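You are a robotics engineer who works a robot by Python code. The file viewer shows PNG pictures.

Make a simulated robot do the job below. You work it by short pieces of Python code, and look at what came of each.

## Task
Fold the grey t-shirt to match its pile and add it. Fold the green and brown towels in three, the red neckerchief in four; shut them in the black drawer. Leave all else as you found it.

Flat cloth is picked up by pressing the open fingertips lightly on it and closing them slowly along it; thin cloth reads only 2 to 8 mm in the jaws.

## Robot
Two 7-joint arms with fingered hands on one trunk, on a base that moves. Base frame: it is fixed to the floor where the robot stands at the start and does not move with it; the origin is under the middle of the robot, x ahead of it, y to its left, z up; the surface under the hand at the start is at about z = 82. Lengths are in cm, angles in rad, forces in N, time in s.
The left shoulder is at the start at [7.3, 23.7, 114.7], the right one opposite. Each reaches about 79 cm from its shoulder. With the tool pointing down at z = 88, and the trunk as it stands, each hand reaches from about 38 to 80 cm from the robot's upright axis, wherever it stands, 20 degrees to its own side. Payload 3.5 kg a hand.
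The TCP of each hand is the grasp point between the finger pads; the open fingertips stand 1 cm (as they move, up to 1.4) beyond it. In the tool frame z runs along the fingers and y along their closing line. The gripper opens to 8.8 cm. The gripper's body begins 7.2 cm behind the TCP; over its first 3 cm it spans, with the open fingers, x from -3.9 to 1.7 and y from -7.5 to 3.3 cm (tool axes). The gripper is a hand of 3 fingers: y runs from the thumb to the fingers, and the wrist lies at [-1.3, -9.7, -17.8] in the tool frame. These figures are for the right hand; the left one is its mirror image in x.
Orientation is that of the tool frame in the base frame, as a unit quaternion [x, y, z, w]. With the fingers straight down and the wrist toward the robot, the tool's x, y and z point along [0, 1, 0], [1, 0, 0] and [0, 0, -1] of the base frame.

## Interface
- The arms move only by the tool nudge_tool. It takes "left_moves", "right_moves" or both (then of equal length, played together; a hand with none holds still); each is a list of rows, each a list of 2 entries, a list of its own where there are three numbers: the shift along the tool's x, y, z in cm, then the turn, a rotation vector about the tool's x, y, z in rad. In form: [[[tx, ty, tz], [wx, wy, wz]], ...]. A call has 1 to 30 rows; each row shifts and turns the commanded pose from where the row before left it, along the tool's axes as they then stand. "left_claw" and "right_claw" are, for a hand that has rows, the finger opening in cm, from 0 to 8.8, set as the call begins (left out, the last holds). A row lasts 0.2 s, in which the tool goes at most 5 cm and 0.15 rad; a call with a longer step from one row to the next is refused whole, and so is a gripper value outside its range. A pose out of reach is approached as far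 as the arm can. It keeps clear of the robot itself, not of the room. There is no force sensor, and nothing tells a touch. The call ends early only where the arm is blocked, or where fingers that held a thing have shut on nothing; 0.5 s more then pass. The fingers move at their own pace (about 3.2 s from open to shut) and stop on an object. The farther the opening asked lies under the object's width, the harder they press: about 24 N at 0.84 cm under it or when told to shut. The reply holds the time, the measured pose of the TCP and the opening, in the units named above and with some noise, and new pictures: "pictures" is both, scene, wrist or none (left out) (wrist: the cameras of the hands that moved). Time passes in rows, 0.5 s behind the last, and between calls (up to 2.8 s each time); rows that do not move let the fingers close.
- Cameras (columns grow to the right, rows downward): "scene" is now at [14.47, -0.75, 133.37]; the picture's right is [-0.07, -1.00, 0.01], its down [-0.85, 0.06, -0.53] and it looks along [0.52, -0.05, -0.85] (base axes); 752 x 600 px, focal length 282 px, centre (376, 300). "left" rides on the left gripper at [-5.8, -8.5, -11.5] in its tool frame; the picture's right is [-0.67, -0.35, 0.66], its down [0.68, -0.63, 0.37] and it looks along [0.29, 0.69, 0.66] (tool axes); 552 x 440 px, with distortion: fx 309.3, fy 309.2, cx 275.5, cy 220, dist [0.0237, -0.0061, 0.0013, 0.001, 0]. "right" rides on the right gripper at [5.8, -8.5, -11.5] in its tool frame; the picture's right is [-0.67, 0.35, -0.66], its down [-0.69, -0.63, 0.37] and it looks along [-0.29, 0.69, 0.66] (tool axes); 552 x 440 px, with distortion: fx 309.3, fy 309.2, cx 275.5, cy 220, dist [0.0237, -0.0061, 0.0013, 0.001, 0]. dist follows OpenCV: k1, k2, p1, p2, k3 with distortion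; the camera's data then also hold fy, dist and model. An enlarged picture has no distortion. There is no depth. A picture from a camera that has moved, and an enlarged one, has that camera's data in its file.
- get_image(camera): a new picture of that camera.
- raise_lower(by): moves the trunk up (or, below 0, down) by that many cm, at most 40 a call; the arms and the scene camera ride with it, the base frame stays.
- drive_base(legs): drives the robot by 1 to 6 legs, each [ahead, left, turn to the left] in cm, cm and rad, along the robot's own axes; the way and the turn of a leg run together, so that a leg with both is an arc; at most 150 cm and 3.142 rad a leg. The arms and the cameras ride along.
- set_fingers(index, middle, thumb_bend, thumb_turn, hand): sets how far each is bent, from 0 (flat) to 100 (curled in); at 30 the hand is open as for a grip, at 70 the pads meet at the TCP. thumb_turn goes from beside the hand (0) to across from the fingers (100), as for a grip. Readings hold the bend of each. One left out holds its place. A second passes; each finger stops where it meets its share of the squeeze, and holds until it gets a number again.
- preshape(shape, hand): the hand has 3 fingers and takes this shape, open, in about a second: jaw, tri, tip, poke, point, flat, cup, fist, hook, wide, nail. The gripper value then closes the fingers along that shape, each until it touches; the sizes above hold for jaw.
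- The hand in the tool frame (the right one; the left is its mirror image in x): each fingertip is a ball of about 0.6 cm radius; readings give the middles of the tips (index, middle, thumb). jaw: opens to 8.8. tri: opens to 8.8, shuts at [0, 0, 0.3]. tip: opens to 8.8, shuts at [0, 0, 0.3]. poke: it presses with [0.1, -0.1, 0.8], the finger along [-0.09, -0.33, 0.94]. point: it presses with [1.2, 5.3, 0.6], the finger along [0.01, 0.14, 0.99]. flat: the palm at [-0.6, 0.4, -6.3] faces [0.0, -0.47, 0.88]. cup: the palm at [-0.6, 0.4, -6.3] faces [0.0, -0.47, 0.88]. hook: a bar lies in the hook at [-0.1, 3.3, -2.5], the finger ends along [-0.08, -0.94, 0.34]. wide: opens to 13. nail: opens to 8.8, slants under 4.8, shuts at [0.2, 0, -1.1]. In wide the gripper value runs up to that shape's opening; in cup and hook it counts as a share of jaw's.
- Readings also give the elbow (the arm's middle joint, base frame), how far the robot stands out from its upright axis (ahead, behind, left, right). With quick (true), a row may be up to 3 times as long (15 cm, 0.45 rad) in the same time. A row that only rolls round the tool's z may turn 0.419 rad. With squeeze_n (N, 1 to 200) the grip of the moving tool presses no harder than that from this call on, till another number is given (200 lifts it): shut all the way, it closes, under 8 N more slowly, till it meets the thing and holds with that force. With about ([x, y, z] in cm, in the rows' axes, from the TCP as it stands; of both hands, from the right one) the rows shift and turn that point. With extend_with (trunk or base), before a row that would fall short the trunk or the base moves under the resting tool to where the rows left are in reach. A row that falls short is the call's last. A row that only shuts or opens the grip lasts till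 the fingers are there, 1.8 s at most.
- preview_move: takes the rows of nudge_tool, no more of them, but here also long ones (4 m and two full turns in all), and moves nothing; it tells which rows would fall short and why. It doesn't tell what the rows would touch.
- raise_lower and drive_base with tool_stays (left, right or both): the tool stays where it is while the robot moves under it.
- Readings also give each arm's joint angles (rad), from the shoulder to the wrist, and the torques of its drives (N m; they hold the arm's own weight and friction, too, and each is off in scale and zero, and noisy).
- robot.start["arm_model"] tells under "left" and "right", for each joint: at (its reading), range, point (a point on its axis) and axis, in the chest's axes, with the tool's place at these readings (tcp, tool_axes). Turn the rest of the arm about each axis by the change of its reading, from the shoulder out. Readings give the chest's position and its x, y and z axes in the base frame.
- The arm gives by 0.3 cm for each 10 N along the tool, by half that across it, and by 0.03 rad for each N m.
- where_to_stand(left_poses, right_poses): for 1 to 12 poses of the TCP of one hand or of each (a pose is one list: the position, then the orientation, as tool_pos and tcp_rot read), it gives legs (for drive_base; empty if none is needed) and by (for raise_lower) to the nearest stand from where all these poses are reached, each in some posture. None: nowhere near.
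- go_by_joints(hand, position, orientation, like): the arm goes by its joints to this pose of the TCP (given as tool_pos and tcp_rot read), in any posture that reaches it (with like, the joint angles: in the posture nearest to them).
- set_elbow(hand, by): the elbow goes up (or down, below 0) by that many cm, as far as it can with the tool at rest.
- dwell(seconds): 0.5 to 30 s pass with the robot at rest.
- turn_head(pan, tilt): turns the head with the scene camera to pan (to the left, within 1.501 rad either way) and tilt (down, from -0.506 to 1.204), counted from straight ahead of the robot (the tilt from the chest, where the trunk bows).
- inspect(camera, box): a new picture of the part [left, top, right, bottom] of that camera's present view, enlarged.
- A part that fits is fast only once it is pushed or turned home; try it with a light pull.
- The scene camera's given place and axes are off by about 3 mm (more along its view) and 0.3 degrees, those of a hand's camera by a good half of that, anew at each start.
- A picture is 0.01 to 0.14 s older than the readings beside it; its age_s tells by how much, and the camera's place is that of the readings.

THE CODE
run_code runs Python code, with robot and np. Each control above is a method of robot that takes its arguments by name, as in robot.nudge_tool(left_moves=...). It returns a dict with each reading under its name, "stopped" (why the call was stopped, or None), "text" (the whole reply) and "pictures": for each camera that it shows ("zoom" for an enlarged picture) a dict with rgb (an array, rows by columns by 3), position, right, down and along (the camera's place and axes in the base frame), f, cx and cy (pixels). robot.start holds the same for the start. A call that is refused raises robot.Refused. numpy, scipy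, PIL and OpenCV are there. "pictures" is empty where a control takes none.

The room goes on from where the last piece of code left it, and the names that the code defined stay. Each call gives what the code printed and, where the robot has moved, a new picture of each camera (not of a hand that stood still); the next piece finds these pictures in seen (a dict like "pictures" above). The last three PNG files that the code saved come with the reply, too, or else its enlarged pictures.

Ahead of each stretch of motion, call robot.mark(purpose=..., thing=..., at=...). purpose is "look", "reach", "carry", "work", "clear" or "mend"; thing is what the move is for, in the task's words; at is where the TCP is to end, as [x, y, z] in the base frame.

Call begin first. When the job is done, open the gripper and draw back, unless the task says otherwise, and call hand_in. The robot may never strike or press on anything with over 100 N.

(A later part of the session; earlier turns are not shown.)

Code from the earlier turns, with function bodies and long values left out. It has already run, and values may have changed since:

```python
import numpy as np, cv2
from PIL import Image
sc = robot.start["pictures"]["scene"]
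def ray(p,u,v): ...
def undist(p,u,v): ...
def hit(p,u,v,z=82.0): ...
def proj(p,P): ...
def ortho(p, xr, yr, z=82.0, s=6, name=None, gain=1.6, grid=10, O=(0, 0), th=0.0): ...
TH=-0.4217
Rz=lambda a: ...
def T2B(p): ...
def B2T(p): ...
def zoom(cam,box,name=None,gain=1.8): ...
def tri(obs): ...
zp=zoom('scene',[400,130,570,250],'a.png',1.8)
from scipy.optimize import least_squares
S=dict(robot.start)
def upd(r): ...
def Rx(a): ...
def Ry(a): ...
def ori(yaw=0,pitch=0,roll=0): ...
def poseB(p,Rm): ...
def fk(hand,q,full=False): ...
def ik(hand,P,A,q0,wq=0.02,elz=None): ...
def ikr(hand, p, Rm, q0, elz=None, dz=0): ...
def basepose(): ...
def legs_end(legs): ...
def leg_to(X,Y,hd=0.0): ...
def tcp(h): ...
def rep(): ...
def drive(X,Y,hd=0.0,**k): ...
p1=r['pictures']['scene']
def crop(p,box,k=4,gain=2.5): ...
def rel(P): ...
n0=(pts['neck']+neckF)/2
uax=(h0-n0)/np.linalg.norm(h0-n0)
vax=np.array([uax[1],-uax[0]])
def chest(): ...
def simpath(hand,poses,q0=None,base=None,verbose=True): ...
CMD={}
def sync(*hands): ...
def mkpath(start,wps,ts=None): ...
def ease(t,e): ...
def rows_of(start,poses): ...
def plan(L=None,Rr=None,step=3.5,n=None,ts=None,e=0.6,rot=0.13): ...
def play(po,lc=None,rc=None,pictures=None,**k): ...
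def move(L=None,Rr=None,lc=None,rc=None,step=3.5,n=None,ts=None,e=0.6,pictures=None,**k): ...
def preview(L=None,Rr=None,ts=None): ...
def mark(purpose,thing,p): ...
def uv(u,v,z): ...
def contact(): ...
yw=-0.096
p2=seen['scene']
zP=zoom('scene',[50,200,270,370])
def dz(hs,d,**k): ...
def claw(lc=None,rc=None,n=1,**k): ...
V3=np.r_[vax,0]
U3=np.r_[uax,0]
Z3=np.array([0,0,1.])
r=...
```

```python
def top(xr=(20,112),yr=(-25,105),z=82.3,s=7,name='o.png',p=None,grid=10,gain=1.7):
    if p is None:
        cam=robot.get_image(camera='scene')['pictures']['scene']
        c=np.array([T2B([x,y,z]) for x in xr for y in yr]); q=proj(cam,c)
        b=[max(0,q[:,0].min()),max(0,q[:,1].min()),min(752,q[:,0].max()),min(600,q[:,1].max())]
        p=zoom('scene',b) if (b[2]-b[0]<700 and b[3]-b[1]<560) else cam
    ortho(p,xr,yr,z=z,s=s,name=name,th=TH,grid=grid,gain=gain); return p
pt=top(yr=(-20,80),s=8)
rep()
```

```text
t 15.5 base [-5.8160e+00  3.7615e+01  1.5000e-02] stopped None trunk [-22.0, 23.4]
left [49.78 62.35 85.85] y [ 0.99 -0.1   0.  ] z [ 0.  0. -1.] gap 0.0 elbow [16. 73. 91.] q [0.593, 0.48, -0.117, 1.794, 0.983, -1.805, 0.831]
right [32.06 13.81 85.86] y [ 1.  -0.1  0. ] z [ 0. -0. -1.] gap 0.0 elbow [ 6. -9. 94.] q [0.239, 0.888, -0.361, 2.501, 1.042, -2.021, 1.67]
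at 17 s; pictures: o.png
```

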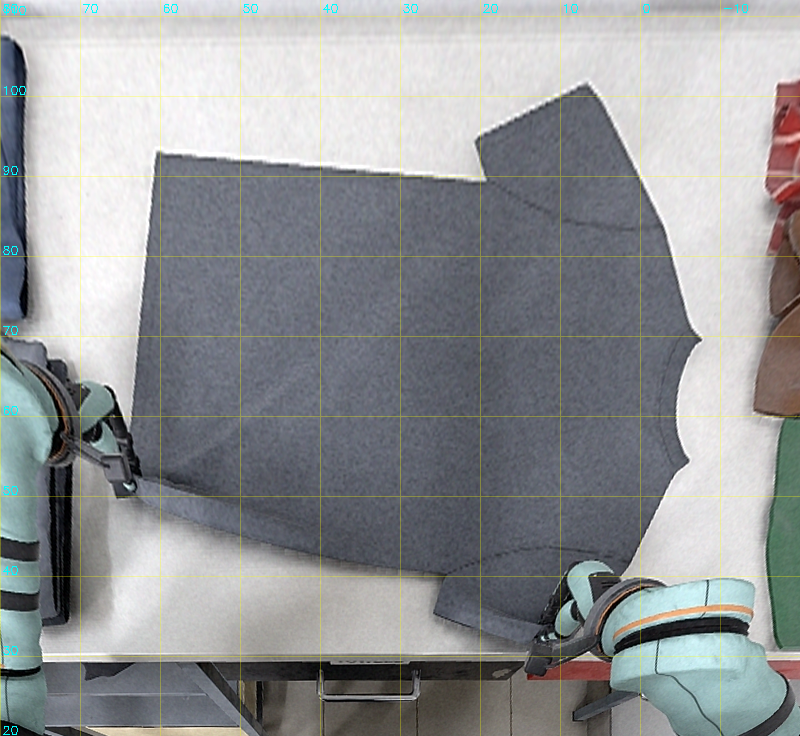

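```python
mark('work','grey t-shirt',CMD['right'][0]+[-14,-0.5,0])
bx,by,bh=basepose()
r=drive(bx-14,by-0.5,bh); sync(); rep()
pt=top(xr=(10,100),yr=(-20,80),s=8)
```

```text
t 20.9 base [-1.2769e+01  3.7455e+01  1.3000e-02] stopped stopped in leg 1: the robot was blocked; the commanded pose is now the measured one trunk [-22.0, 23.4]
left [43.15 62.15 85.87] y [ 0.99 -0.1   0.  ] z [ 0. -0. -1.] gap 0.0 elbow [ 9. 73. 91.] q [0.593, 0.48, -0.117, 1.794, 0.984, -1.808, 0.833]
right [25.4  13.59 85.86] y [ 1.  -0.1  0. ] z [ 0.  0. -1.] gap 0.0 elbow [-0. -9. 94.] q [0.239, 0.888, -0.361, 2.501, 1.044, -2.021, 1.67]
at 21 s; pictures: scene, right, left, o.png
```

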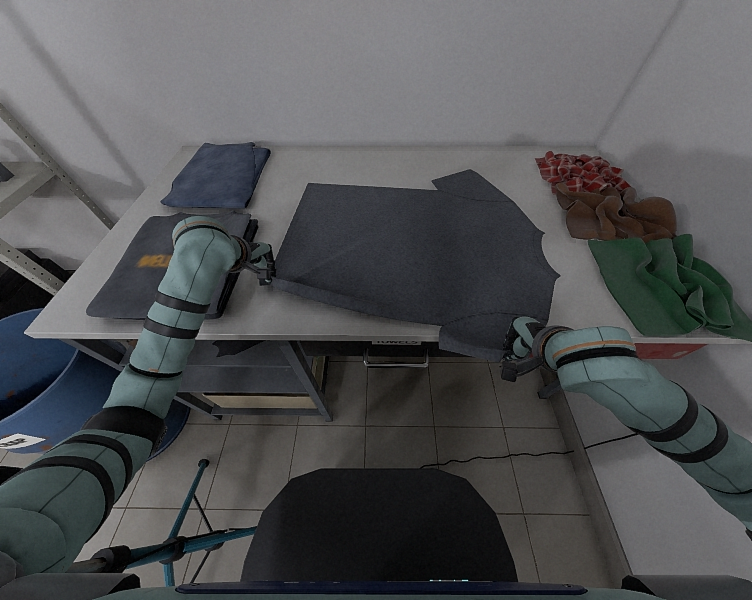

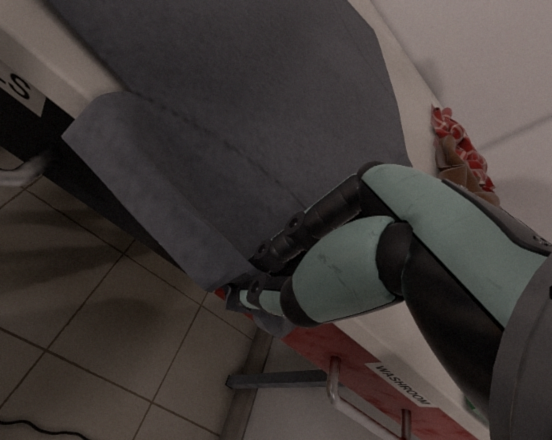

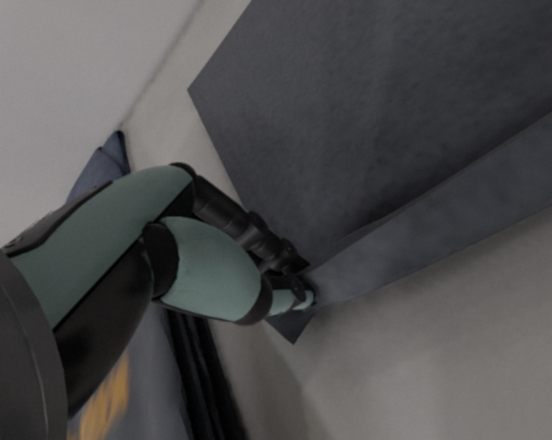

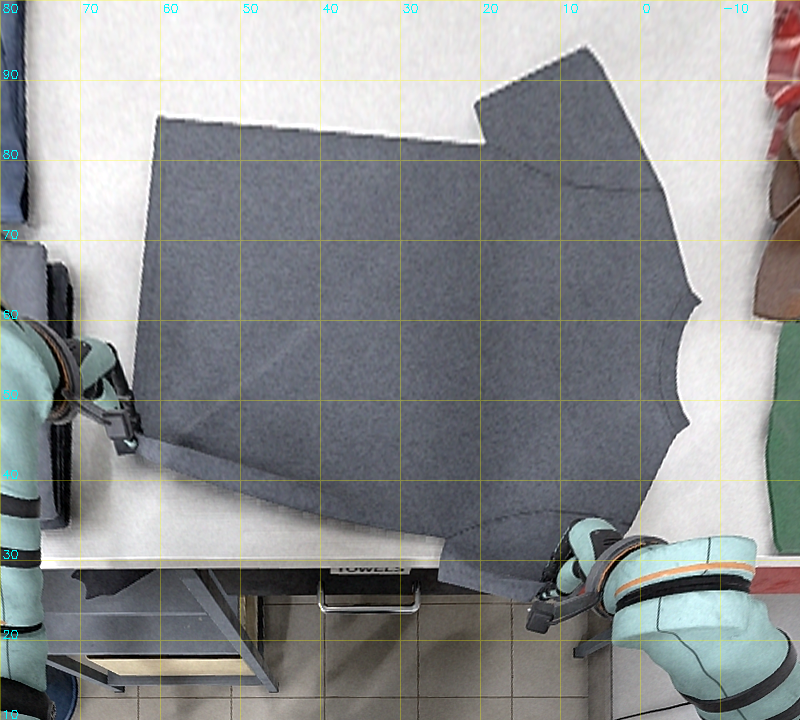

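```python
print(r['text'])
p3=seen['scene']
print('foot1',B2T(hit(p3,204,463,1)).round(1), 'before',B2T(hit(p2,198,482,1)).round(1))
print('hub',B2T(tri([(p3,118,558),(sc,12,430)])).round(0),'lowhub',B2T(hit(p3,175,548,10)).round(0))
mark('look','the floor behind the robot',CMD['right'][0])
r=upd(robot.turn_head(pan=1.5,tilt=0.9)); pb1=r['pictures']['scene']
Image.fromarray(np.clip(pb1['rgb']*1.5,0,255).astype(np.uint8)).save('a.png')
Image.fromarray(crop(p3,(60,440,300,600),k=3,gain=2)).save('b.png')
```

```text
t: 20.9
left_tool_pos: [64.81, 39.04, 85.87]
left_tcp_rot: [0.866, 0.501, 0.0, 0.001]
left_finger_gap: 0.0
left_shape: jaw
left_bend: [68.0, 71.0, 70.0, 100.0]
left_fingertips: [[-0.4, 0.36, 0.43], [0.79, 0.26, 0.33], [-0.07, -0.84, 0.32]]
left_joint angles: [0.593, 0.48, -0.117, 1.794, 0.984, -1.808, 0.833]
left_joint torques: [13.5, 3.84, 4.03, 2.81, 0.0, 0.19, -0.05]
left_elbow: [38.4, 63.0, 91.0]
right_tool_pos: [28.74, 2.0, 85.86]
right_tcp_rot: [0.865, 0.502, 0.0, 0.0]
right_finger_gap: 0.0
right_shape: jaw
right_bend: [70.0, 71.0, 70.0, 100.0]
right_fingertips: [[0.55, 0.3, 0.41], [-0.86, 0.04, 0.33], [-0.01, -0.94, 0.29]]
right_joint angles: [0.239, 0.888, -0.361, 2.501, 1.044, -2.021, 1.67]
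right_joint torques: [7.4, 3.97, 5.27, 2.25, -0.13, 0.06, -0.03]
right_elbow: [-3.9, -8.0, 94.3]
trunk travel left (down, up): [-22.0, 23.4]
robot x, y, heading: [3.68, 39.4, -0.409]
stands out: [60.0, 26.0, 42.0, 54.0]
chest position: [5.33, 38.52, 114.29]
chest axes: [[0.9076, -0.3929, -0.148], [0.3973, 0.9177, 0.0002], [0.1357, -0.059, 0.989]]
head pan, tilt: [-0.002, 0.799]
stopped in leg 1: the robot was blocked; the commanded pose is now the measured one
foot1 [ 14.4 108.2   1. ] before [ 14.4 108.3   1. ]
hub [-7. 87. 61.] lowhub [-11. 104.  10.]
at 23 s; pictures: scene, a.png, b.png
```

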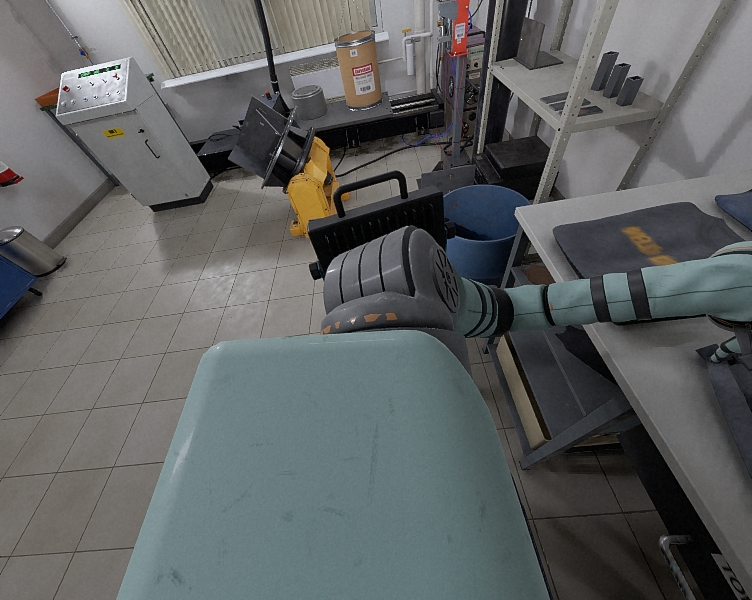

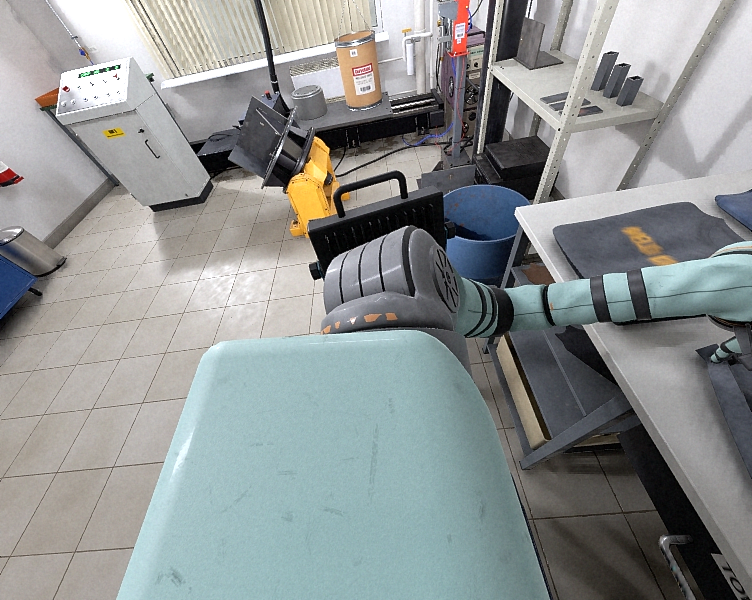

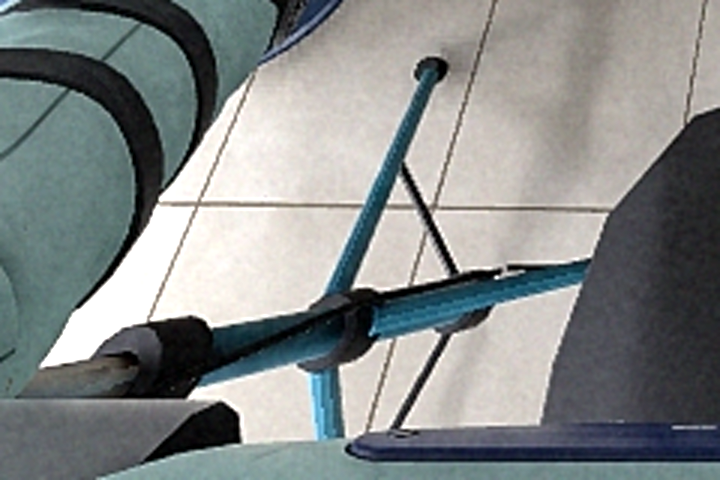

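```python
ortho(pb1,(-150,60),(-30,170),name='o.png',s=4,th=TH,z=0,gain=1.6,grid=20)
for X,Y in [(-25,37),(-15,37),(-25,20),(-40,20),(-40,37),(-60,30)]:
    w=robot.where_to_stand(left_poses=[poseB([X+45,Y+22,83],ori()),poseB([X+70,Y+22,83],ori())],right_poses=[poseB([X+45,Y-22,83],ori()),poseB([X+70,Y-22,83],ori())])
    print((X,Y),w['text'].replace('\n',' '), legs_end(w['legs']) if w['legs'] else '')
```

```text
(-25, 37) legs: [[0.0, -15.0, 0.0]] by: 0.0 (array([-12.6,  22.4]), 0.01)
(-15, 37) legs: [] by: -10.0 
(-25, 20) legs: [] by: 0.0 
(-40, 20) legs: [[0.0, -7.5, 0.0]] by: 10.0 (array([-12.7,  29.9]), 0.01)
(-40, 37) legs: [] by: 10.0 
(-60, 30) legs: [[0.0, -7.5, 0.0]] by: 10.0 (array([-12.7,  29.9]), 0.01)
at 23 s; pictures: scene, o.png
```

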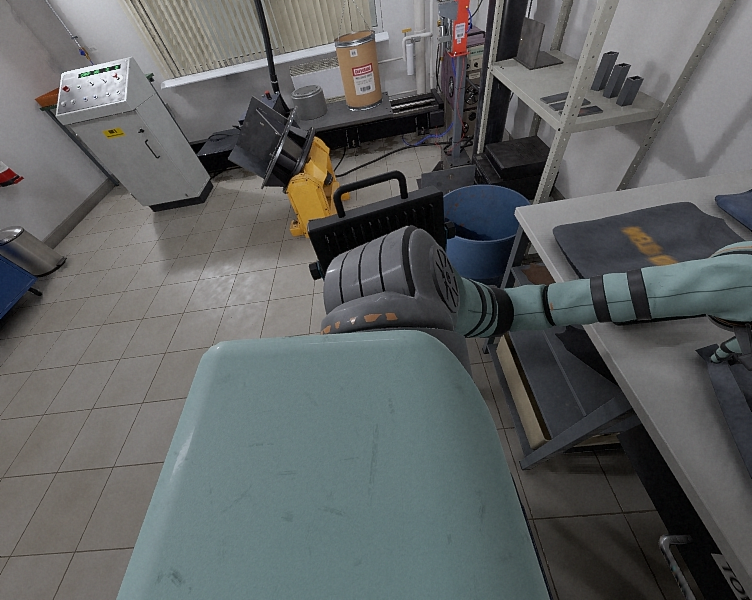

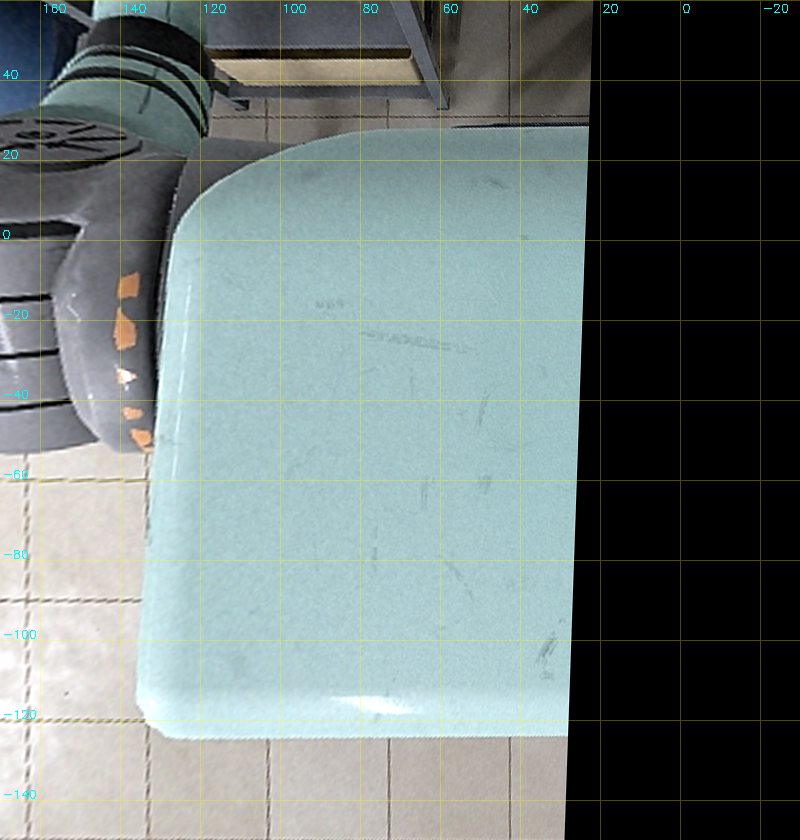

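```python
for X,Y in [(-20,37),(-30,37),(-40,37),(-55,37),(-70,37),(-30,20),(-45,20),(-60,20),(-40,0),(-60,0)]:
    w=robot.where_to_stand(left_poses=[poseB([X+25,Y+3,83],ori())],right_poses=[poseB([X+25,Y-3,83],ori())])
    print((X,Y),w['text'].replace('\n',' '), legs_end(w['legs']) if w['legs'] else '')
print()
for Y in (70,85,100,110):
    w=robot.where_to_stand(left_poses=[poseB([35,Y+22,88],ori()),poseB([66,Y+22,88],ori())],right_poses=[poseB([35,Y-2,88],ori()),poseB([66,Y-2,88],ori())])
    print(Y,w['text'].replace('\n',' '), legs_end(w['legs']) if w['legs'] else '')
```

```text
(-20, 37) legs: [[-15.0, 0.0, 0.0]] by: 0.0 (array([-27.8,  37.3]), 0.01)
(-30, 37) legs: [[-15.0, 0.0, 0.0]] by: 10.0 (array([-27.8,  37.3]), 0.01)
(-40, 37) legs: [] by: 20.0 
(-55, 37) legs: [] by: 0.0 
(-70, 37) legs: [[-15.0, 0.0, 0.0]] by: 0.0 (array([-27.8,  37.3]), 0.01)
(-30, 20) legs: [[-15.0, -7.5, 0.0]] by: 10.0 (array([-27.7,  29.8]), 0.01)
(-45, 20) legs: [[7.5, -7.5, 0.0]] by: 0.0 (array([-5.2, 30. ]), 0.01)
(-60, 20) legs: [[-7.5, -7.5, 0.0]] by: 0.0 (array([-20.2,  29.9]), 0.01)
(-40, 0) legs: [[7.5, -22.5, 0.0]] by: -10.0 (array([-5., 15.]), 0.01)
(-60, 0) legs: [[-7.5, -30.0, 0.0]] by: 0.0 (array([-19.9,   7.4]), 0.01)

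70 legs: None by: None 
85 legs: None by: None 
100 legs: None by: None 
110 legs: None by: None
at 23 s; pictures: scene
```

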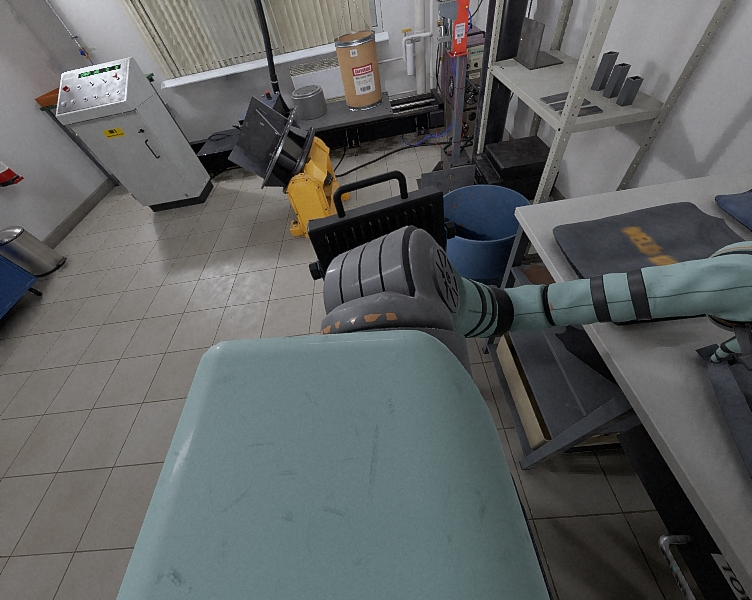

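```python
def wts(Lp=None,Rp=None,tag=''):
    a={}
    if Lp: a['left_poses']=[poseB(*p) for p in Lp]
    if Rp: a['right_poses']=[poseB(*p) for p in Rp]
    w=robot.where_to_stand(**a); print(tag,w['text'].replace('\n',' '), legs_end(w['legs']) if w['legs'] else '')
for X,Y in [(50,85),(50,100),(50,115),(50,130),(66,95),(66,110),(80,85),(80,100)]:
    wts([([X,Y,88],ori(0.6))],None,('L',X,Y))
for X,Y in [(35,74),(50,74),(60,74),(66,74),(50,85),(50,95),(66,85)]:
    wts(None,[([X,Y,88],ori(0.8))],('R',X,Y))
for yaw in (0,0.4,0.8):
    wts([([35,95,88],ori(yaw)),([55,95,110],ori(yaw))],[([35,74,88],ori(yaw)),([55,74,110],ori(yaw))],('both',yaw))
```

```text
('L', 50, 85) legs: [] by: -10.0 
('L', 50, 100) legs: [[22.5, -7.5, 0.0]] by: -10.0 (array([ 9.8, 30.2]), 0.01)
('L', 50, 115) legs: [[0.0, 90.0, 0.0], [0.0, 0.0, -1.047]] by: 0.0 (array([-13.9, 127.4]), -1.03)
('L', 50, 130) legs: [[-7.5, 90.0, 0.0], [0.0, 0.0, -0.524]] by: -10.0 (array([-21.4, 127.3]), -0.51)
('L', 66, 95) legs: [[30.0, -7.5, 0.0]] by: -10.0 (array([17.3, 30.3]), 0.01)
('L', 66, 110) legs: [[0.0, 90.0, 0.0], [0.0, 0.0, -1.047]] by: -10.0 (array([-13.9, 127.4]), -1.03)
('L', 80, 85) legs: [[30.0, -7.5, 0.0]] by: -10.0 (array([17.3, 30.3]), 0.01)
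('L', 80, 100) legs: [[90.0, 97.5, 0.0], [0.0, 0.0, -1.571]] by: 0.0 (array([ 76. , 136.1]), -1.56)
('R', 35, 74) legs: [[22.5, 0.0, 0.0], [0.0, 0.0, 0.524]] by: -10.0 (array([ 9.7, 37.7]), 0.54)
('R', 50, 74) legs: [[22.5, 0.0, 0.0], [0.0, 0.0, 0.524]] by: -10.0 (array([ 9.7, 37.7]), 0.54)
('R', 60, 74) legs: [[22.5, -7.5, 0.0], [0.0, 0.0, 1.047]] by: -10.0 (array([ 9.8, 30.2]), 1.06)
('R', 66, 74) legs: [[22.5, -7.5, 0.0], [0.0, 0.0, 1.047]] by: -10.0 (array([ 9.8, 30.2]), 1.06)
('R', 50, 85) legs: [[7.5, -7.5, 0.0], [0.0, 0.0, 1.571]] by: -10.0 (array([-5.2, 30. ]), 1.58)
('R', 50, 95) legs: [[22.5, -7.5, 0.0], [0.0, 0.0, 1.571]] by: -10.0 (array([ 9.8, 30.2]), 1.58)
('R', 66, 85) legs: [[22.5, -7.5, 0.0], [0.0, 0.0, 1.571]] by: -10.0 (array([ 9.8, 30.2]), 1.58)
('both', 0) legs: None by: None 
('both', 0.4) legs: [[22.5, 0.0, 0.0], [0.0, 0.0, 0.524]] by: -10.0 (array([ 9.7, 37.7]), 0.54)
('both', 0.8) legs: [[22.5, 0.0, 0.0], [0.0, 0.0, 0.524]] by: -10.0 (array([ 9.7, 37.7]), 0.54)
at 23 s; pictures: scene
```

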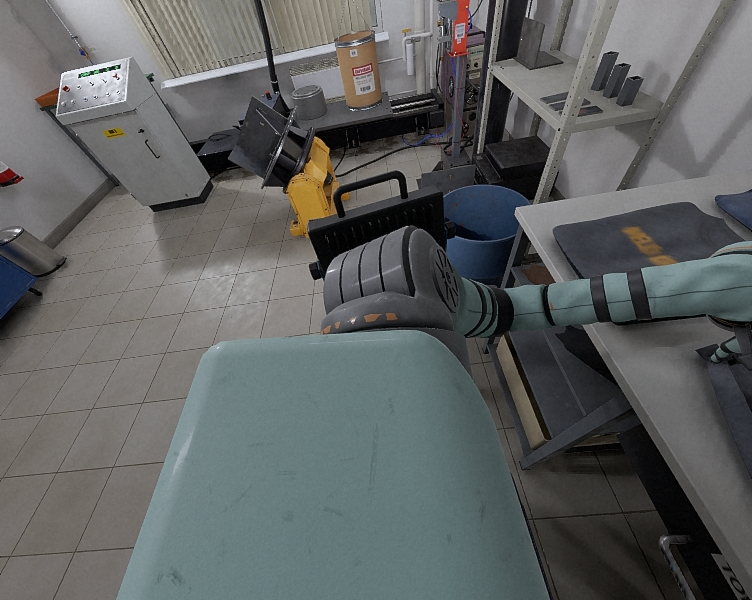

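```python
MODEL=dict(neckN=(0,-7.7),neckF=(0,7.7),hemF=(70.4,24.2),pitF=(28.7,24.8),tipF=(17.3,37.8),cuffF=(30.4,30.5),hemN=(70.6,-24.2),shF=(6,21),shN=(6,-21))
def fit(obs):
    global n0,uax,vax,U3,V3,yw
    def f(x):
        u=np.array([np.sin(x[2]),np.cos(x[2])]); v=np.array([u[1],-u[0]])
        return np.concatenate([x[:2]+MODEL[k][0]*u+MODEL[k][1]*v-np.array(p) for k,p in obs.items()])
    s=least_squares(f,[55,-7,0.1]); x=s.x
    n0=x[:2]; uax=np.array([np.sin(x[2]),np.cos(x[2])]); vax=np.array([uax[1],-uax[0]]); U3=np.r_[uax,0]; V3=np.r_[vax,0]; yw=-x[2]
    print('n0',n0.round(2),'ang',x[2].round(3),'res',s.fun.round(1))
def touv(p): p=np.array(p)[:2]-n0; return round(p@uax,1),round(p@vax,1)
fit(dict(neckN=(47.1,-6.2),neckF=(62.4,-7.5),hemF=(85.5,60.3),pitF=(82.0,19.5),tipF=(94.3,6.8)))
print(touv(CMD['left'][0]),touv(CMD['right'][0]))
B1=(10.5,28.5,0.15)
qL=simpath('left',[(uv(68.3,-15,88),ori(yw,-0.2)),(uv(68.3,-13,87.5),ori(yw,-0.35))])
qR=simpath('right',[(uv(18.2,-24,95),ori(yw,-0.1)),(uv(18.2,-14,99),ori(yw,-0.25)),(uv(18.2,-7,97.3),ori(yw,-0.35))])
qL=simpath('left',[(uv(68.3,-13,87.5),ori(yw,-0.35)),(uv(68.3,-9.6,84.3),ori(yw,-0.7)),(uv(68.3,-3,86),ori(yw,-0.7)),(uv(68.3,20.9,83),ori(yw))],qL,B1)
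qR=simpath('right',[(uv(18.2,-7,97.3),ori(yw,-0.35)),(uv(18.2,3.5,84.6),ori(yw,-0.7)),(uv(18.2,10,86),ori(yw,-0.7)),(uv(17.8,34.2,83),ori(yw))],qR,B1)
```

```text
n0 [54.77 -6.94] ang 0.095 res [ 0.  -0.   0.  -0.2  0.   0.5  0.2 -0.2 -0.3 -0.1]
(np.float64(67.7), np.float64(-18.1)) (np.float64(17.6), np.float64(-31.2))
left [46.3 62.5 88. ] q [ 0.84  0.46 -0.11  1.48  1.15 -2.03  0.88] err 0.0 0.0 elbow [15. 71. 95.]
left [48.3 62.3 87.5] q [ 1.    0.43 -0.13  1.19  1.19 -2.08  0.84] err 0.0 0.0 elbow [19. 69. 99.]
right [32.6 13.5 95. ] q [ 0.71  1.03 -0.37  2.26  1.61 -2.19  1.81] err 0.0 0.0 elbow [ 10.  -9. 102.]
right [42.6 12.5 99. ] q [ 1.03  0.89 -0.41  1.71  1.76 -2.27  1.58] err 0.0 0.0 elbow [ 17.  -4. 105.]
right [49.5 11.8 97.3] q [ 1.21  0.72 -0.44  1.21  1.6  -2.16  1.26] err 0.0 0.0 elbow [ 21.   1. 107.]
left [48.3 62.3 87.5] q [ 0.48  0.85 -0.18  2.09  1.7  -2.23  1.22] err 0.0 0.0 elbow [22. 76. 96.]
left [51.7 62.  84.3] q [ 0.78  0.78 -0.46  1.64  1.93 -2.42  1.3 ] err 0.0 0.0 elbow [30. 73. 98.]
left [58.3 61.3 86. ] q [ 0.97  0.65 -0.46  1.32  1.84 -2.42  1.17] err 0.0 0.0 elbow [ 35.  69. 100.]
left [82.1 59.1 83. ] q [ 1.46  0.36 -1.44  0.2   2.02 -0.74 -0.01] err 0.9 0.03 elbow [ 44.  57. 108.]
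right [49.5 11.8 97.3] q [ 1.05  1.34 -0.71  2.44  2.05 -2.08  2.24] err 0.0 0.0 elbow [ 41. -17. 114.]
right [60.  10.8 84.6] q [ 0.92  0.97 -0.76  1.65  1.94 -2.04  1.66] err 0.0 0.0 elbow [ 44. -11. 104.]
right [66.5 10.2 86. ] q [ 1.06  0.86 -0.75  1.32  1.93 -2.08  1.49] err 0.0 0.0 elbow [ 46.  -7. 105.]
right [90.5  7.5 83. ] q [ 1.43  0.49 -1.56  0.2   1.83 -0.72  0.53] err 1.3 0.05 elbow [ 51.   7. 108.]
at 23 s; pictures: none, as the robot has not moved
```

```python
upd(robot.turn_head(pan=0.0,tilt=0.9))
sync()
mark('work','grey t-shirt',uv(17.6,-7,97.3))
move(L=[(uv(67.7,-16.6,87.3),ori(yw,-0.1)),(uv(67.7,-14.8,88),ori(yw,-0.23)),(uv(67.7,-13,87.5),ori(yw,-0.35))],
     Rr=[(uv(17.6,-24.5,95),ori(yw,-0.1)),(uv(17.6,-15,99),ori(yw,-0.23)),(uv(17.6,-7,97.3),ori(yw,-0.35))],ts=[0,0.38,0.72,1],step=3)
rep()
pa=robot.get_image(camera='scene')['pictures']['scene']; Image.fromarray(pa['rgb']).save('a.png')
def legs_via(pts):
    keep=S['robot x, y, heading']; out=[]
    for X,Y,h in pts:
        out.append(leg_to(X,Y,h)); b=T2B([X,Y,0]); S['robot x, y, heading']=[b[0],b[1],h+TH]
    S['robot x, y, heading']=keep
    return out
r=upd(robot.drive_base(legs=legs_via([(-5,29.5,0.03),B1]),tool_stays='both')); rep(); sync()
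```

```text
t 28.2 base [-1.2765e+01  3.7445e+01  1.3000e-02] stopped None trunk [-22.0, 23.4]
left [48.22 61.65 87.51] y [ 0.94 -0.09 -0.34] z [-0.33  0.03 -0.94] gap 0.0 elbow [18. 69. 98.] q [0.981, 0.433, -0.141, 1.246, 1.208, -2.103, 0.887]
right [49.53 11.28 97.31] y [ 0.94 -0.09 -0.34] z [-0.34  0.04 -0.94] gap 0.0 elbow [ 21.   1. 106.] q [1.171, 0.696, -0.349, 1.246, 1.587, -2.238, 1.278]
t 35.0 base [10.553 28.32   0.151] stopped None trunk [-22.0, 23.5]
left [48.36 61.63 87.49] y [ 0.93 -0.09 -0.34] z [-0.34  0.03 -0.94] gap 0.0 elbow [23. 72. 92.] q [0.464, 0.688, -0.079, 2.108, 1.745, -2.47, 1.292]
right [49.55 11.21 97.36] y [ 0.94 -0.09 -0.34] z [-0.34  0.03 -0.94] gap 0.0 elbow [ 40. -17. 110.] q [0.909, 1.251, -0.511, 2.442, 2.159, -2.297, 2.325]
at 35 s; pictures: scene, right, left, a.png
```

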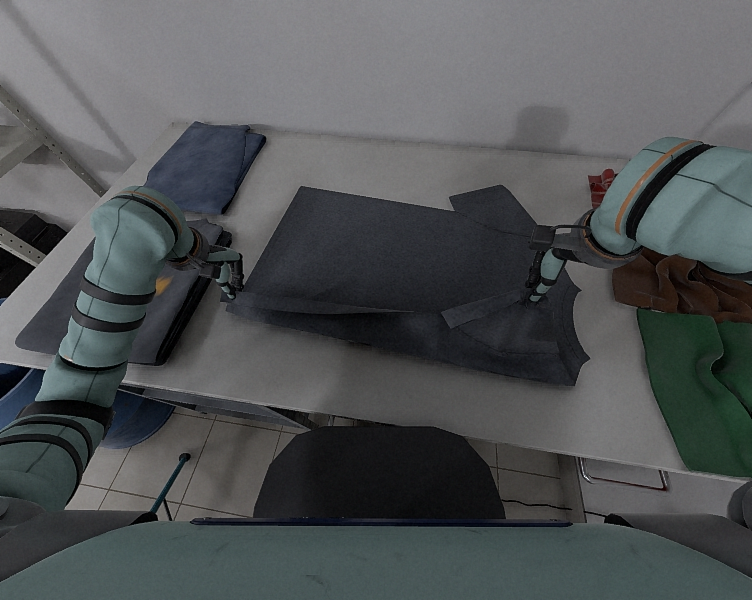

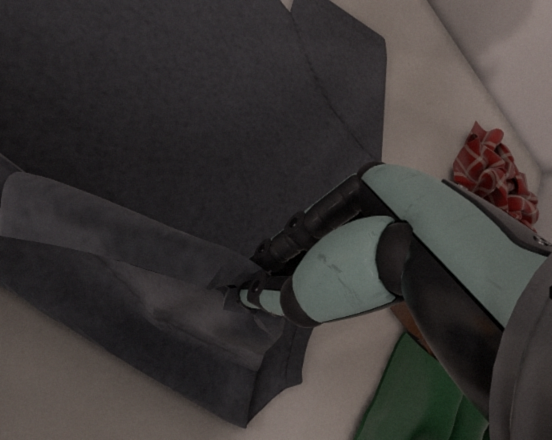

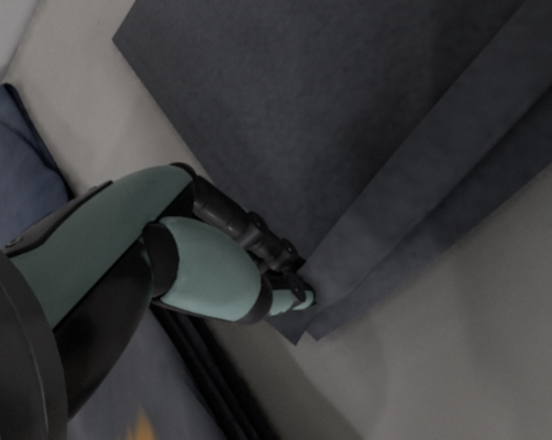

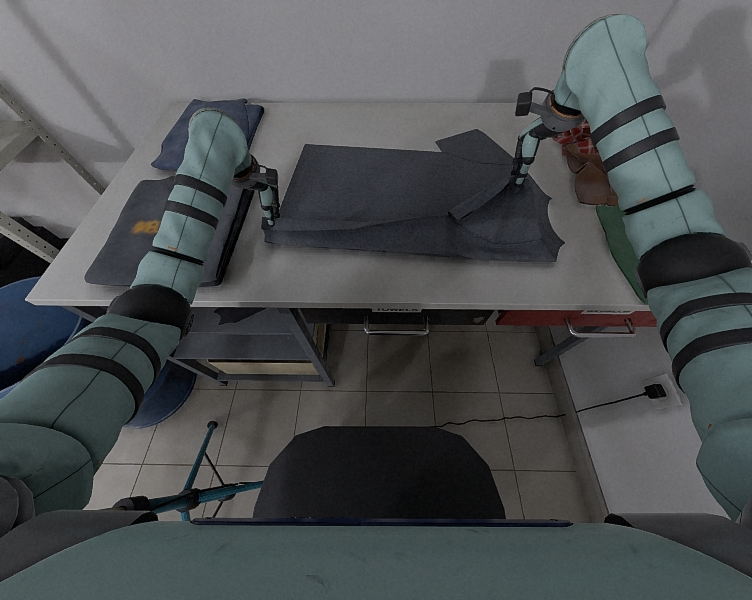

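```python
def topuv(ur=(-8,78),vr=(-32,42),z=82.4,s=9,name='o.png',p=None,grid=5,gain=1.9):
    if p is None:
        cam=robot.get_image(camera='scene')['pictures']['scene']
        c=np.array([T2B(uv(a,b,z)) for a in ur for b in vr]); q=proj(cam,c)
        b=[max(0,q[:,0].min()),max(0,q[:,1].min()),min(752,q[:,0].max()),min(600,q[:,1].max())]
        p=zoom('scene',b) if (b[2]-b[0]<700 and b[3]-b[1]<560) else cam
    ortho(p,vr,ur,z=z,s=s,name=name,th=TH+yw,O=T2B(np.r_[n0,0])[:2],grid=grid,gain=gain); return p
pt=topuv()
```

```text
at 35 s; pictures: o.png
```

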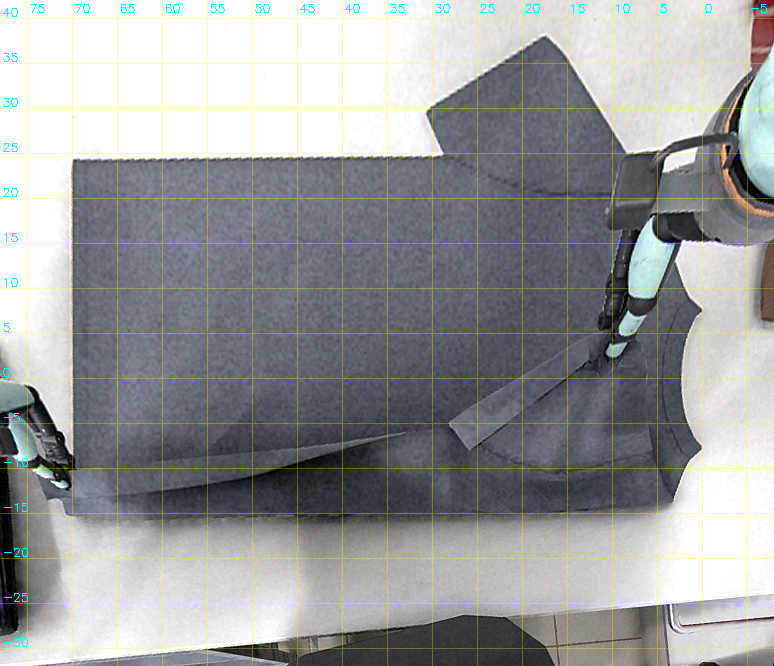

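```python
for nm,a,b in [('neck L',(535,199),(412,104)),('near-left corner',(68,268),(54,490))]:
    print(nm,B2T(tri([(zp,*a),(zP,*b)])).round(1))
ims=[]
for z in (85,86):
    a=ortho(zp,(28,72),(64,104),th=TH,z=z,s=12,grid=5); b=ortho(p1,(28,72),(64,104),th=TH,z=z,s=12,grid=5)
    ims.append(np.hstack([a,b]))
Image.fromarray(np.vstack(ims)).save('o.png')
```

```text
neck L [68.2 93.6 83.9]
near-left corner [34.1 99.8 83.5]
at 35 s; pictures: o.png
```

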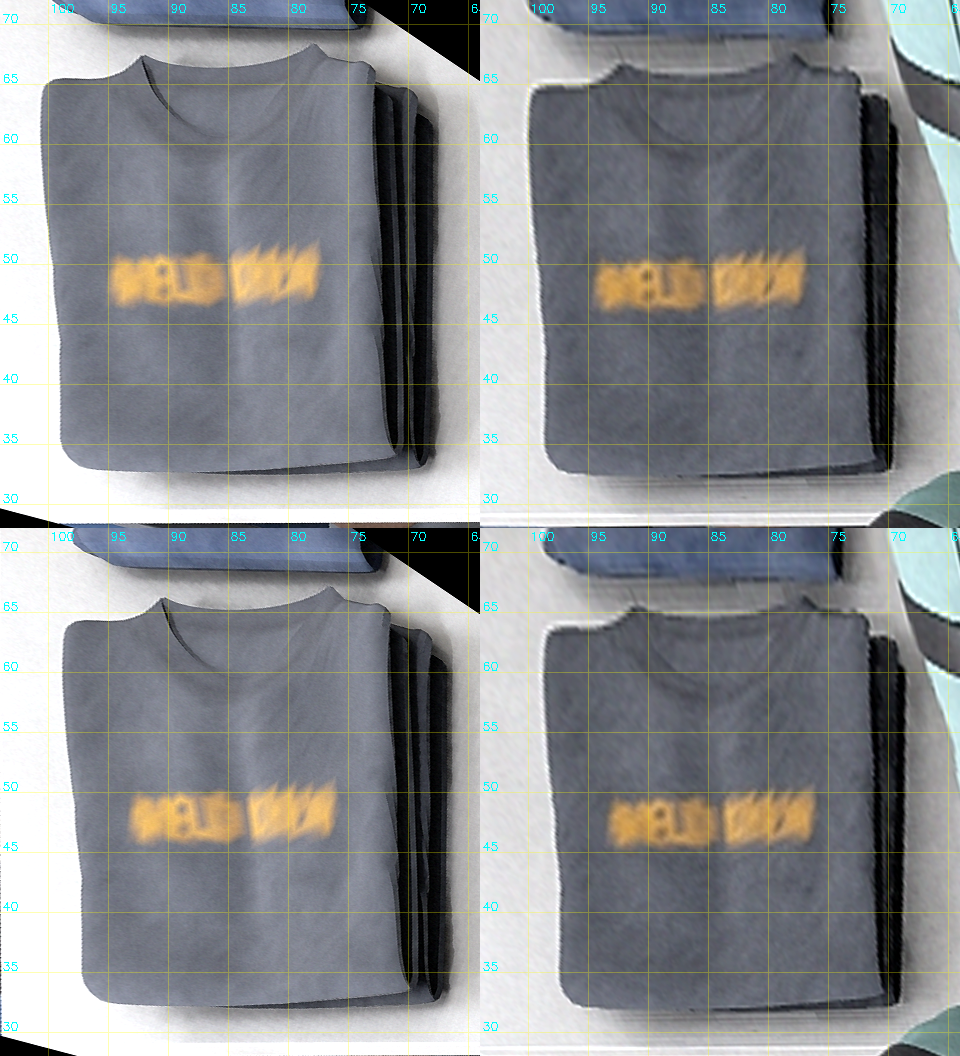

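```python
mark('work','grey t-shirt',uv(17.6,3.0,84.8))
move(L=[(uv(67.8,-11.3,86.4),ori(yw,-0.52)),(uv(67.9,-9.6,84.5),ori(yw,-0.7))],
     Rr=[(uv(17.6,-0.6,92),ori(yw,-0.52)),(uv(17.6,3.2,84.8),ori(yw,-0.7))],ts=[0,0.5,1],step=3)
rep(); contact(); pt=topuv()
```

```text
t 37.2 base [10.543 28.316  0.151] stopped None trunk [-22.0, 23.5]
left [51.66 61.6  84.59] y [ 0.76 -0.07 -0.64] z [-0.64  0.06 -0.77] gap 0.0 elbow [30. 73. 98.] q [0.764, 0.784, -0.436, 1.674, 1.958, -2.463, 1.347]
right [59.56 10.23 84.76] y [ 0.76 -0.07 -0.65] z [-0.64  0.06 -0.76] gap 0.0 elbow [ 42. -10. 100.] q [0.787, 0.853, -0.506, 1.689, 1.965, -2.334, 1.78]
left dz [-0.    0.04  0.09] z 84.59 gap 0.0 tips [[-0.4, 0.36, 0.43], [0.79, 0.26, 0.33], [-0.07, -0.84, 0.32]] tq [13.38, 5.36, 5.85, 1.96, 0.06, 0.02, -0.07]
right dz [-0.07 -0.04 -0.04] z 84.76 gap 0.0 tips [[0.52, 0.3, 0.36], [-0.86, 0.04, 0.33], [-0.07, -0.88, 0.35]] tq [15.5, 4.31, 7.41, 1.62, 0.1, 0.13, -0.08]
at 37 s; pictures: scene, right, left, o.png
```

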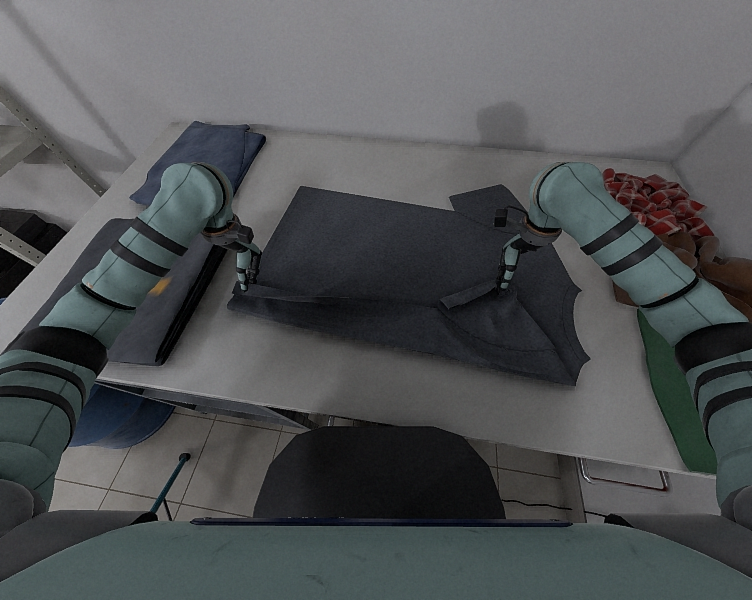

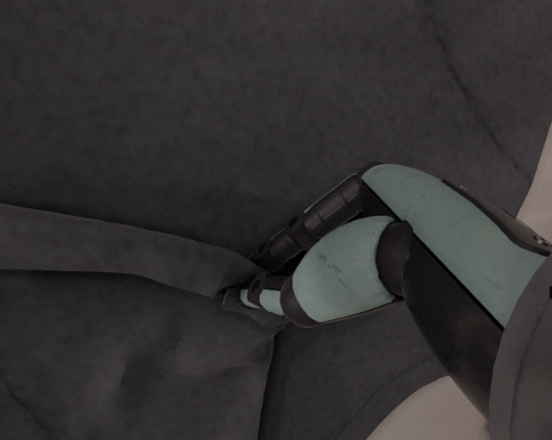

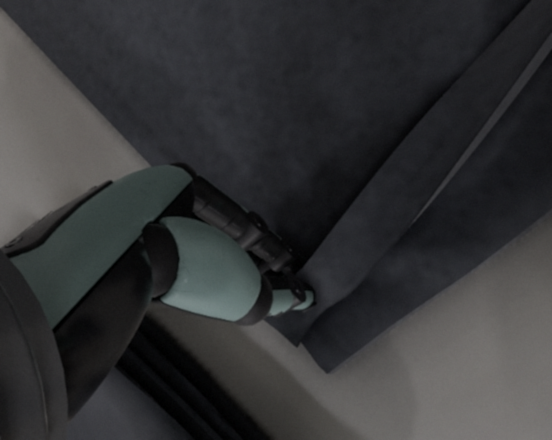

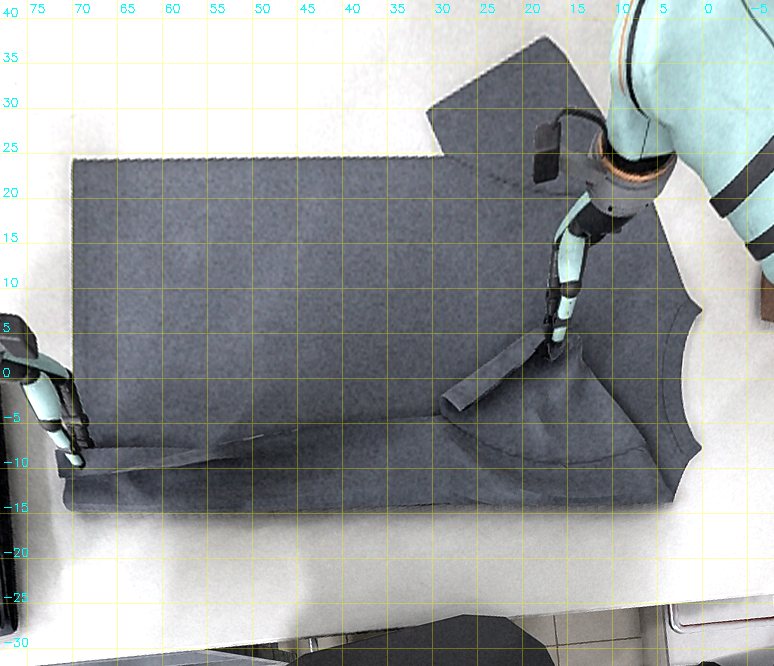

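```python
move(L=[(uv(67.9,-8.0,84.8),)],Rr=[(uv(17.6,3.9,84.9),)],n=2)
mark('clear','grey t-shirt',uv(17.6,7,85.3))
move(L=[(uv(67.9,-7.8,84.9),),(uv(67.9,-6.5,85.2),)],Rr=[(uv(17.6,4.1,85.0),),(uv(17.6,5.4,85.3),)],lc=2.4,rc=2.4,n=5,ts=[0,0.5,1],e=0)
contact(); pt=topuv()
```

```text
left dz [0.03 0.   0.03] z 85.23 gap 2.51 tips [[-0.46, 1.77, 0.32], [1.02, 1.87, 0.43], [-0.06, -1.85, 0.23]] tq [15.02, 4.3, 5.44, 1.39, 0.07, 0.01, -0.05]
right dz [-0.01  0.03 -0.03] z 85.27 gap 2.51 tips [[0.55, 1.83, 0.28], [-0.91, 1.81, 0.3], [0.0, -1.92, 0.24]] tq [15.96, 4.33, 7.4, 1.76, 0.11, 0.13, -0.08]
at 41 s; pictures: scene, right, left, o.png
```

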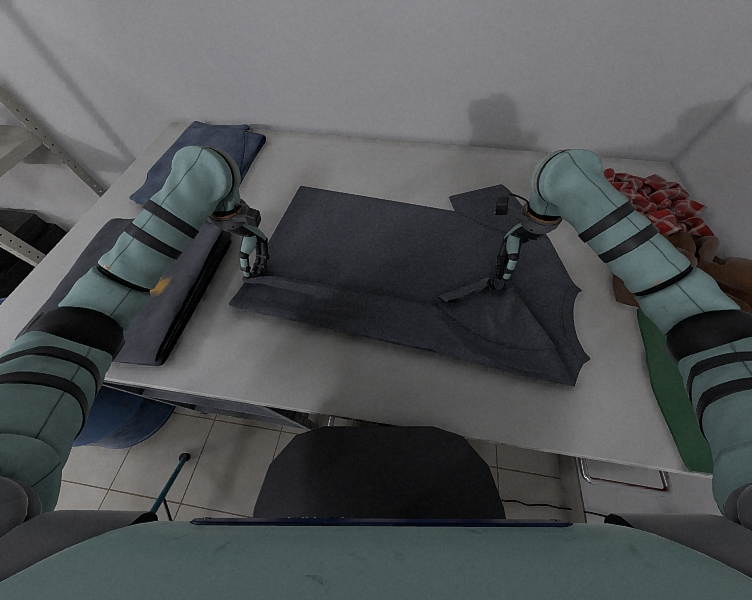

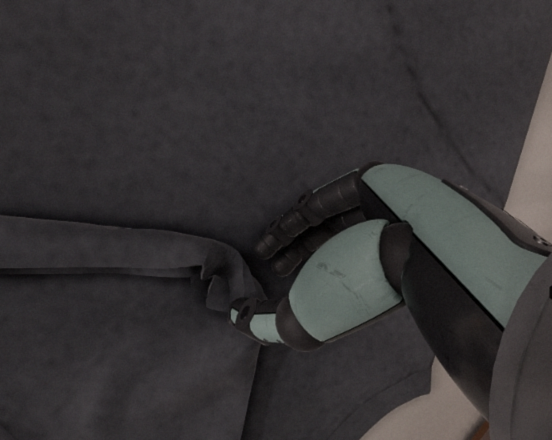

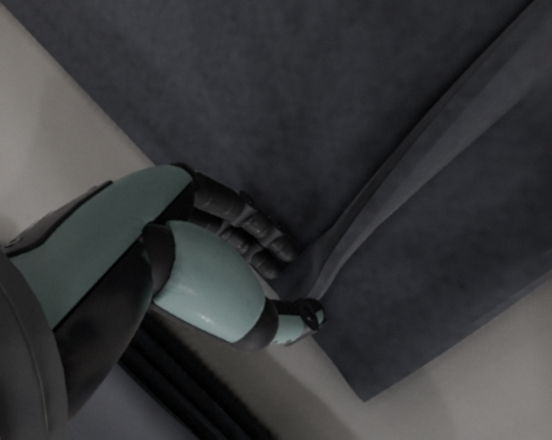

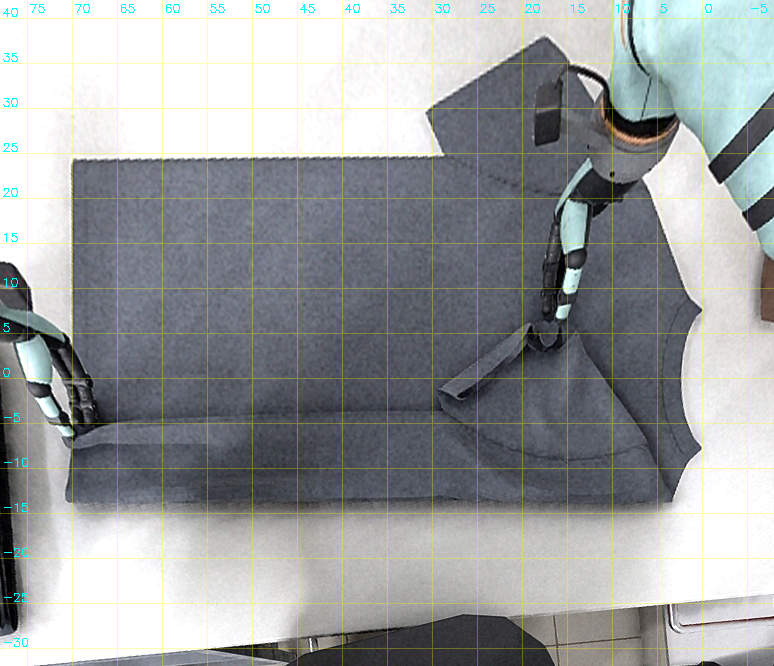

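```python
za=zoom('right',[140,200,320,360],'a.png',3.0); zb=zoom('scene',[425,250,545,330],'b.png',2.8); zc_=zoom('left',[220,190,400,350],'c.png',3.0)
```

```text
at 41 s; pictures: a.png, b.png, c.png
```

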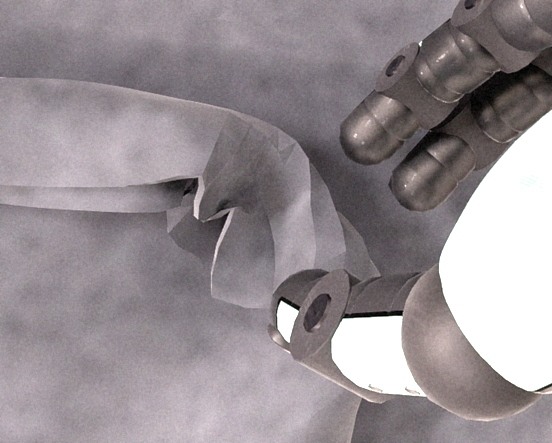

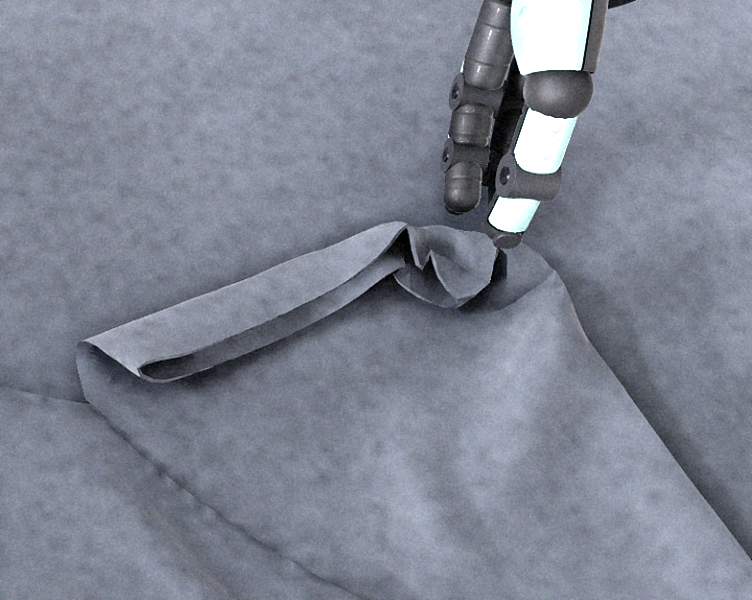

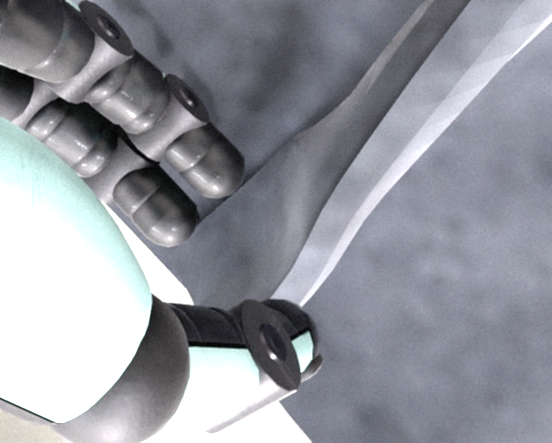

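```python
def tipat(p,A,off): return np.array(p)-A@np.array(off)
TB=(0,-3.05,0.17)
A1=ori(yw,0.3); A2=ori(yw+0.25,0.3)
zt_=83.55
mark('work','grey t-shirt',uv(25.5,10,84.8))
move(L=[(uv(67,-7.0,87.3),ori(yw,-0.25)),(tipat(uv(65.5,-9.8,zt_),A1,TB),A1)],
     Rr=[(uv(19.5,3.0,87.8),ori(yw+0.1,-0.25)),(tipat(uv(19.8,-1.8,zt_+0.05),A2,TB),A2)],lc=4.6,rc=4.6,ts=[0,0.5,1],rot=None) if False else None
move(L=[(uv(67,-7.0,87.3),ori(yw,-0.25)),(tipat(uv(65.5,-9.8,zt_),A1,TB),A1)],
     Rr=[(uv(19.5,3.0,87.8),ori(yw+0.1,-0.25)),(tipat(uv(19.8,-1.8,zt_+0.05),A2,TB),A2)],lc=4.6,rc=4.6,ts=[0,0.5,1])
move(L=[(tipat(uv(65.5,0.5,zt_),A1,TB),)],Rr=[(tipat(uv(24,9,zt_+0.05),A2,TB),)],step=2)
contact(); pt=topuv()
```

```text
left dz [ 0.02 -0.04  0.05] z 84.66 gap 4.46 tips [[-0.54, 2.93, 0.28], [1.04, 2.78, 0.36], [0.01, -2.99, 0.17]] tq [11.21, 2.61, 3.43, 3.8, 0.0, 0.42, 0.01]
right dz [ 0.03 -0.05 -0.08] z 84.58 gap 4.5 tips [[0.52, 2.83, 0.36], [-0.87, 2.86, 0.27], [0.05, -3.01, 0.25]] tq [11.73, 3.37, 6.59, 3.07, -0.25, 0.32, -0.01]
at 46 s; pictures: scene, right, left, o.png
```

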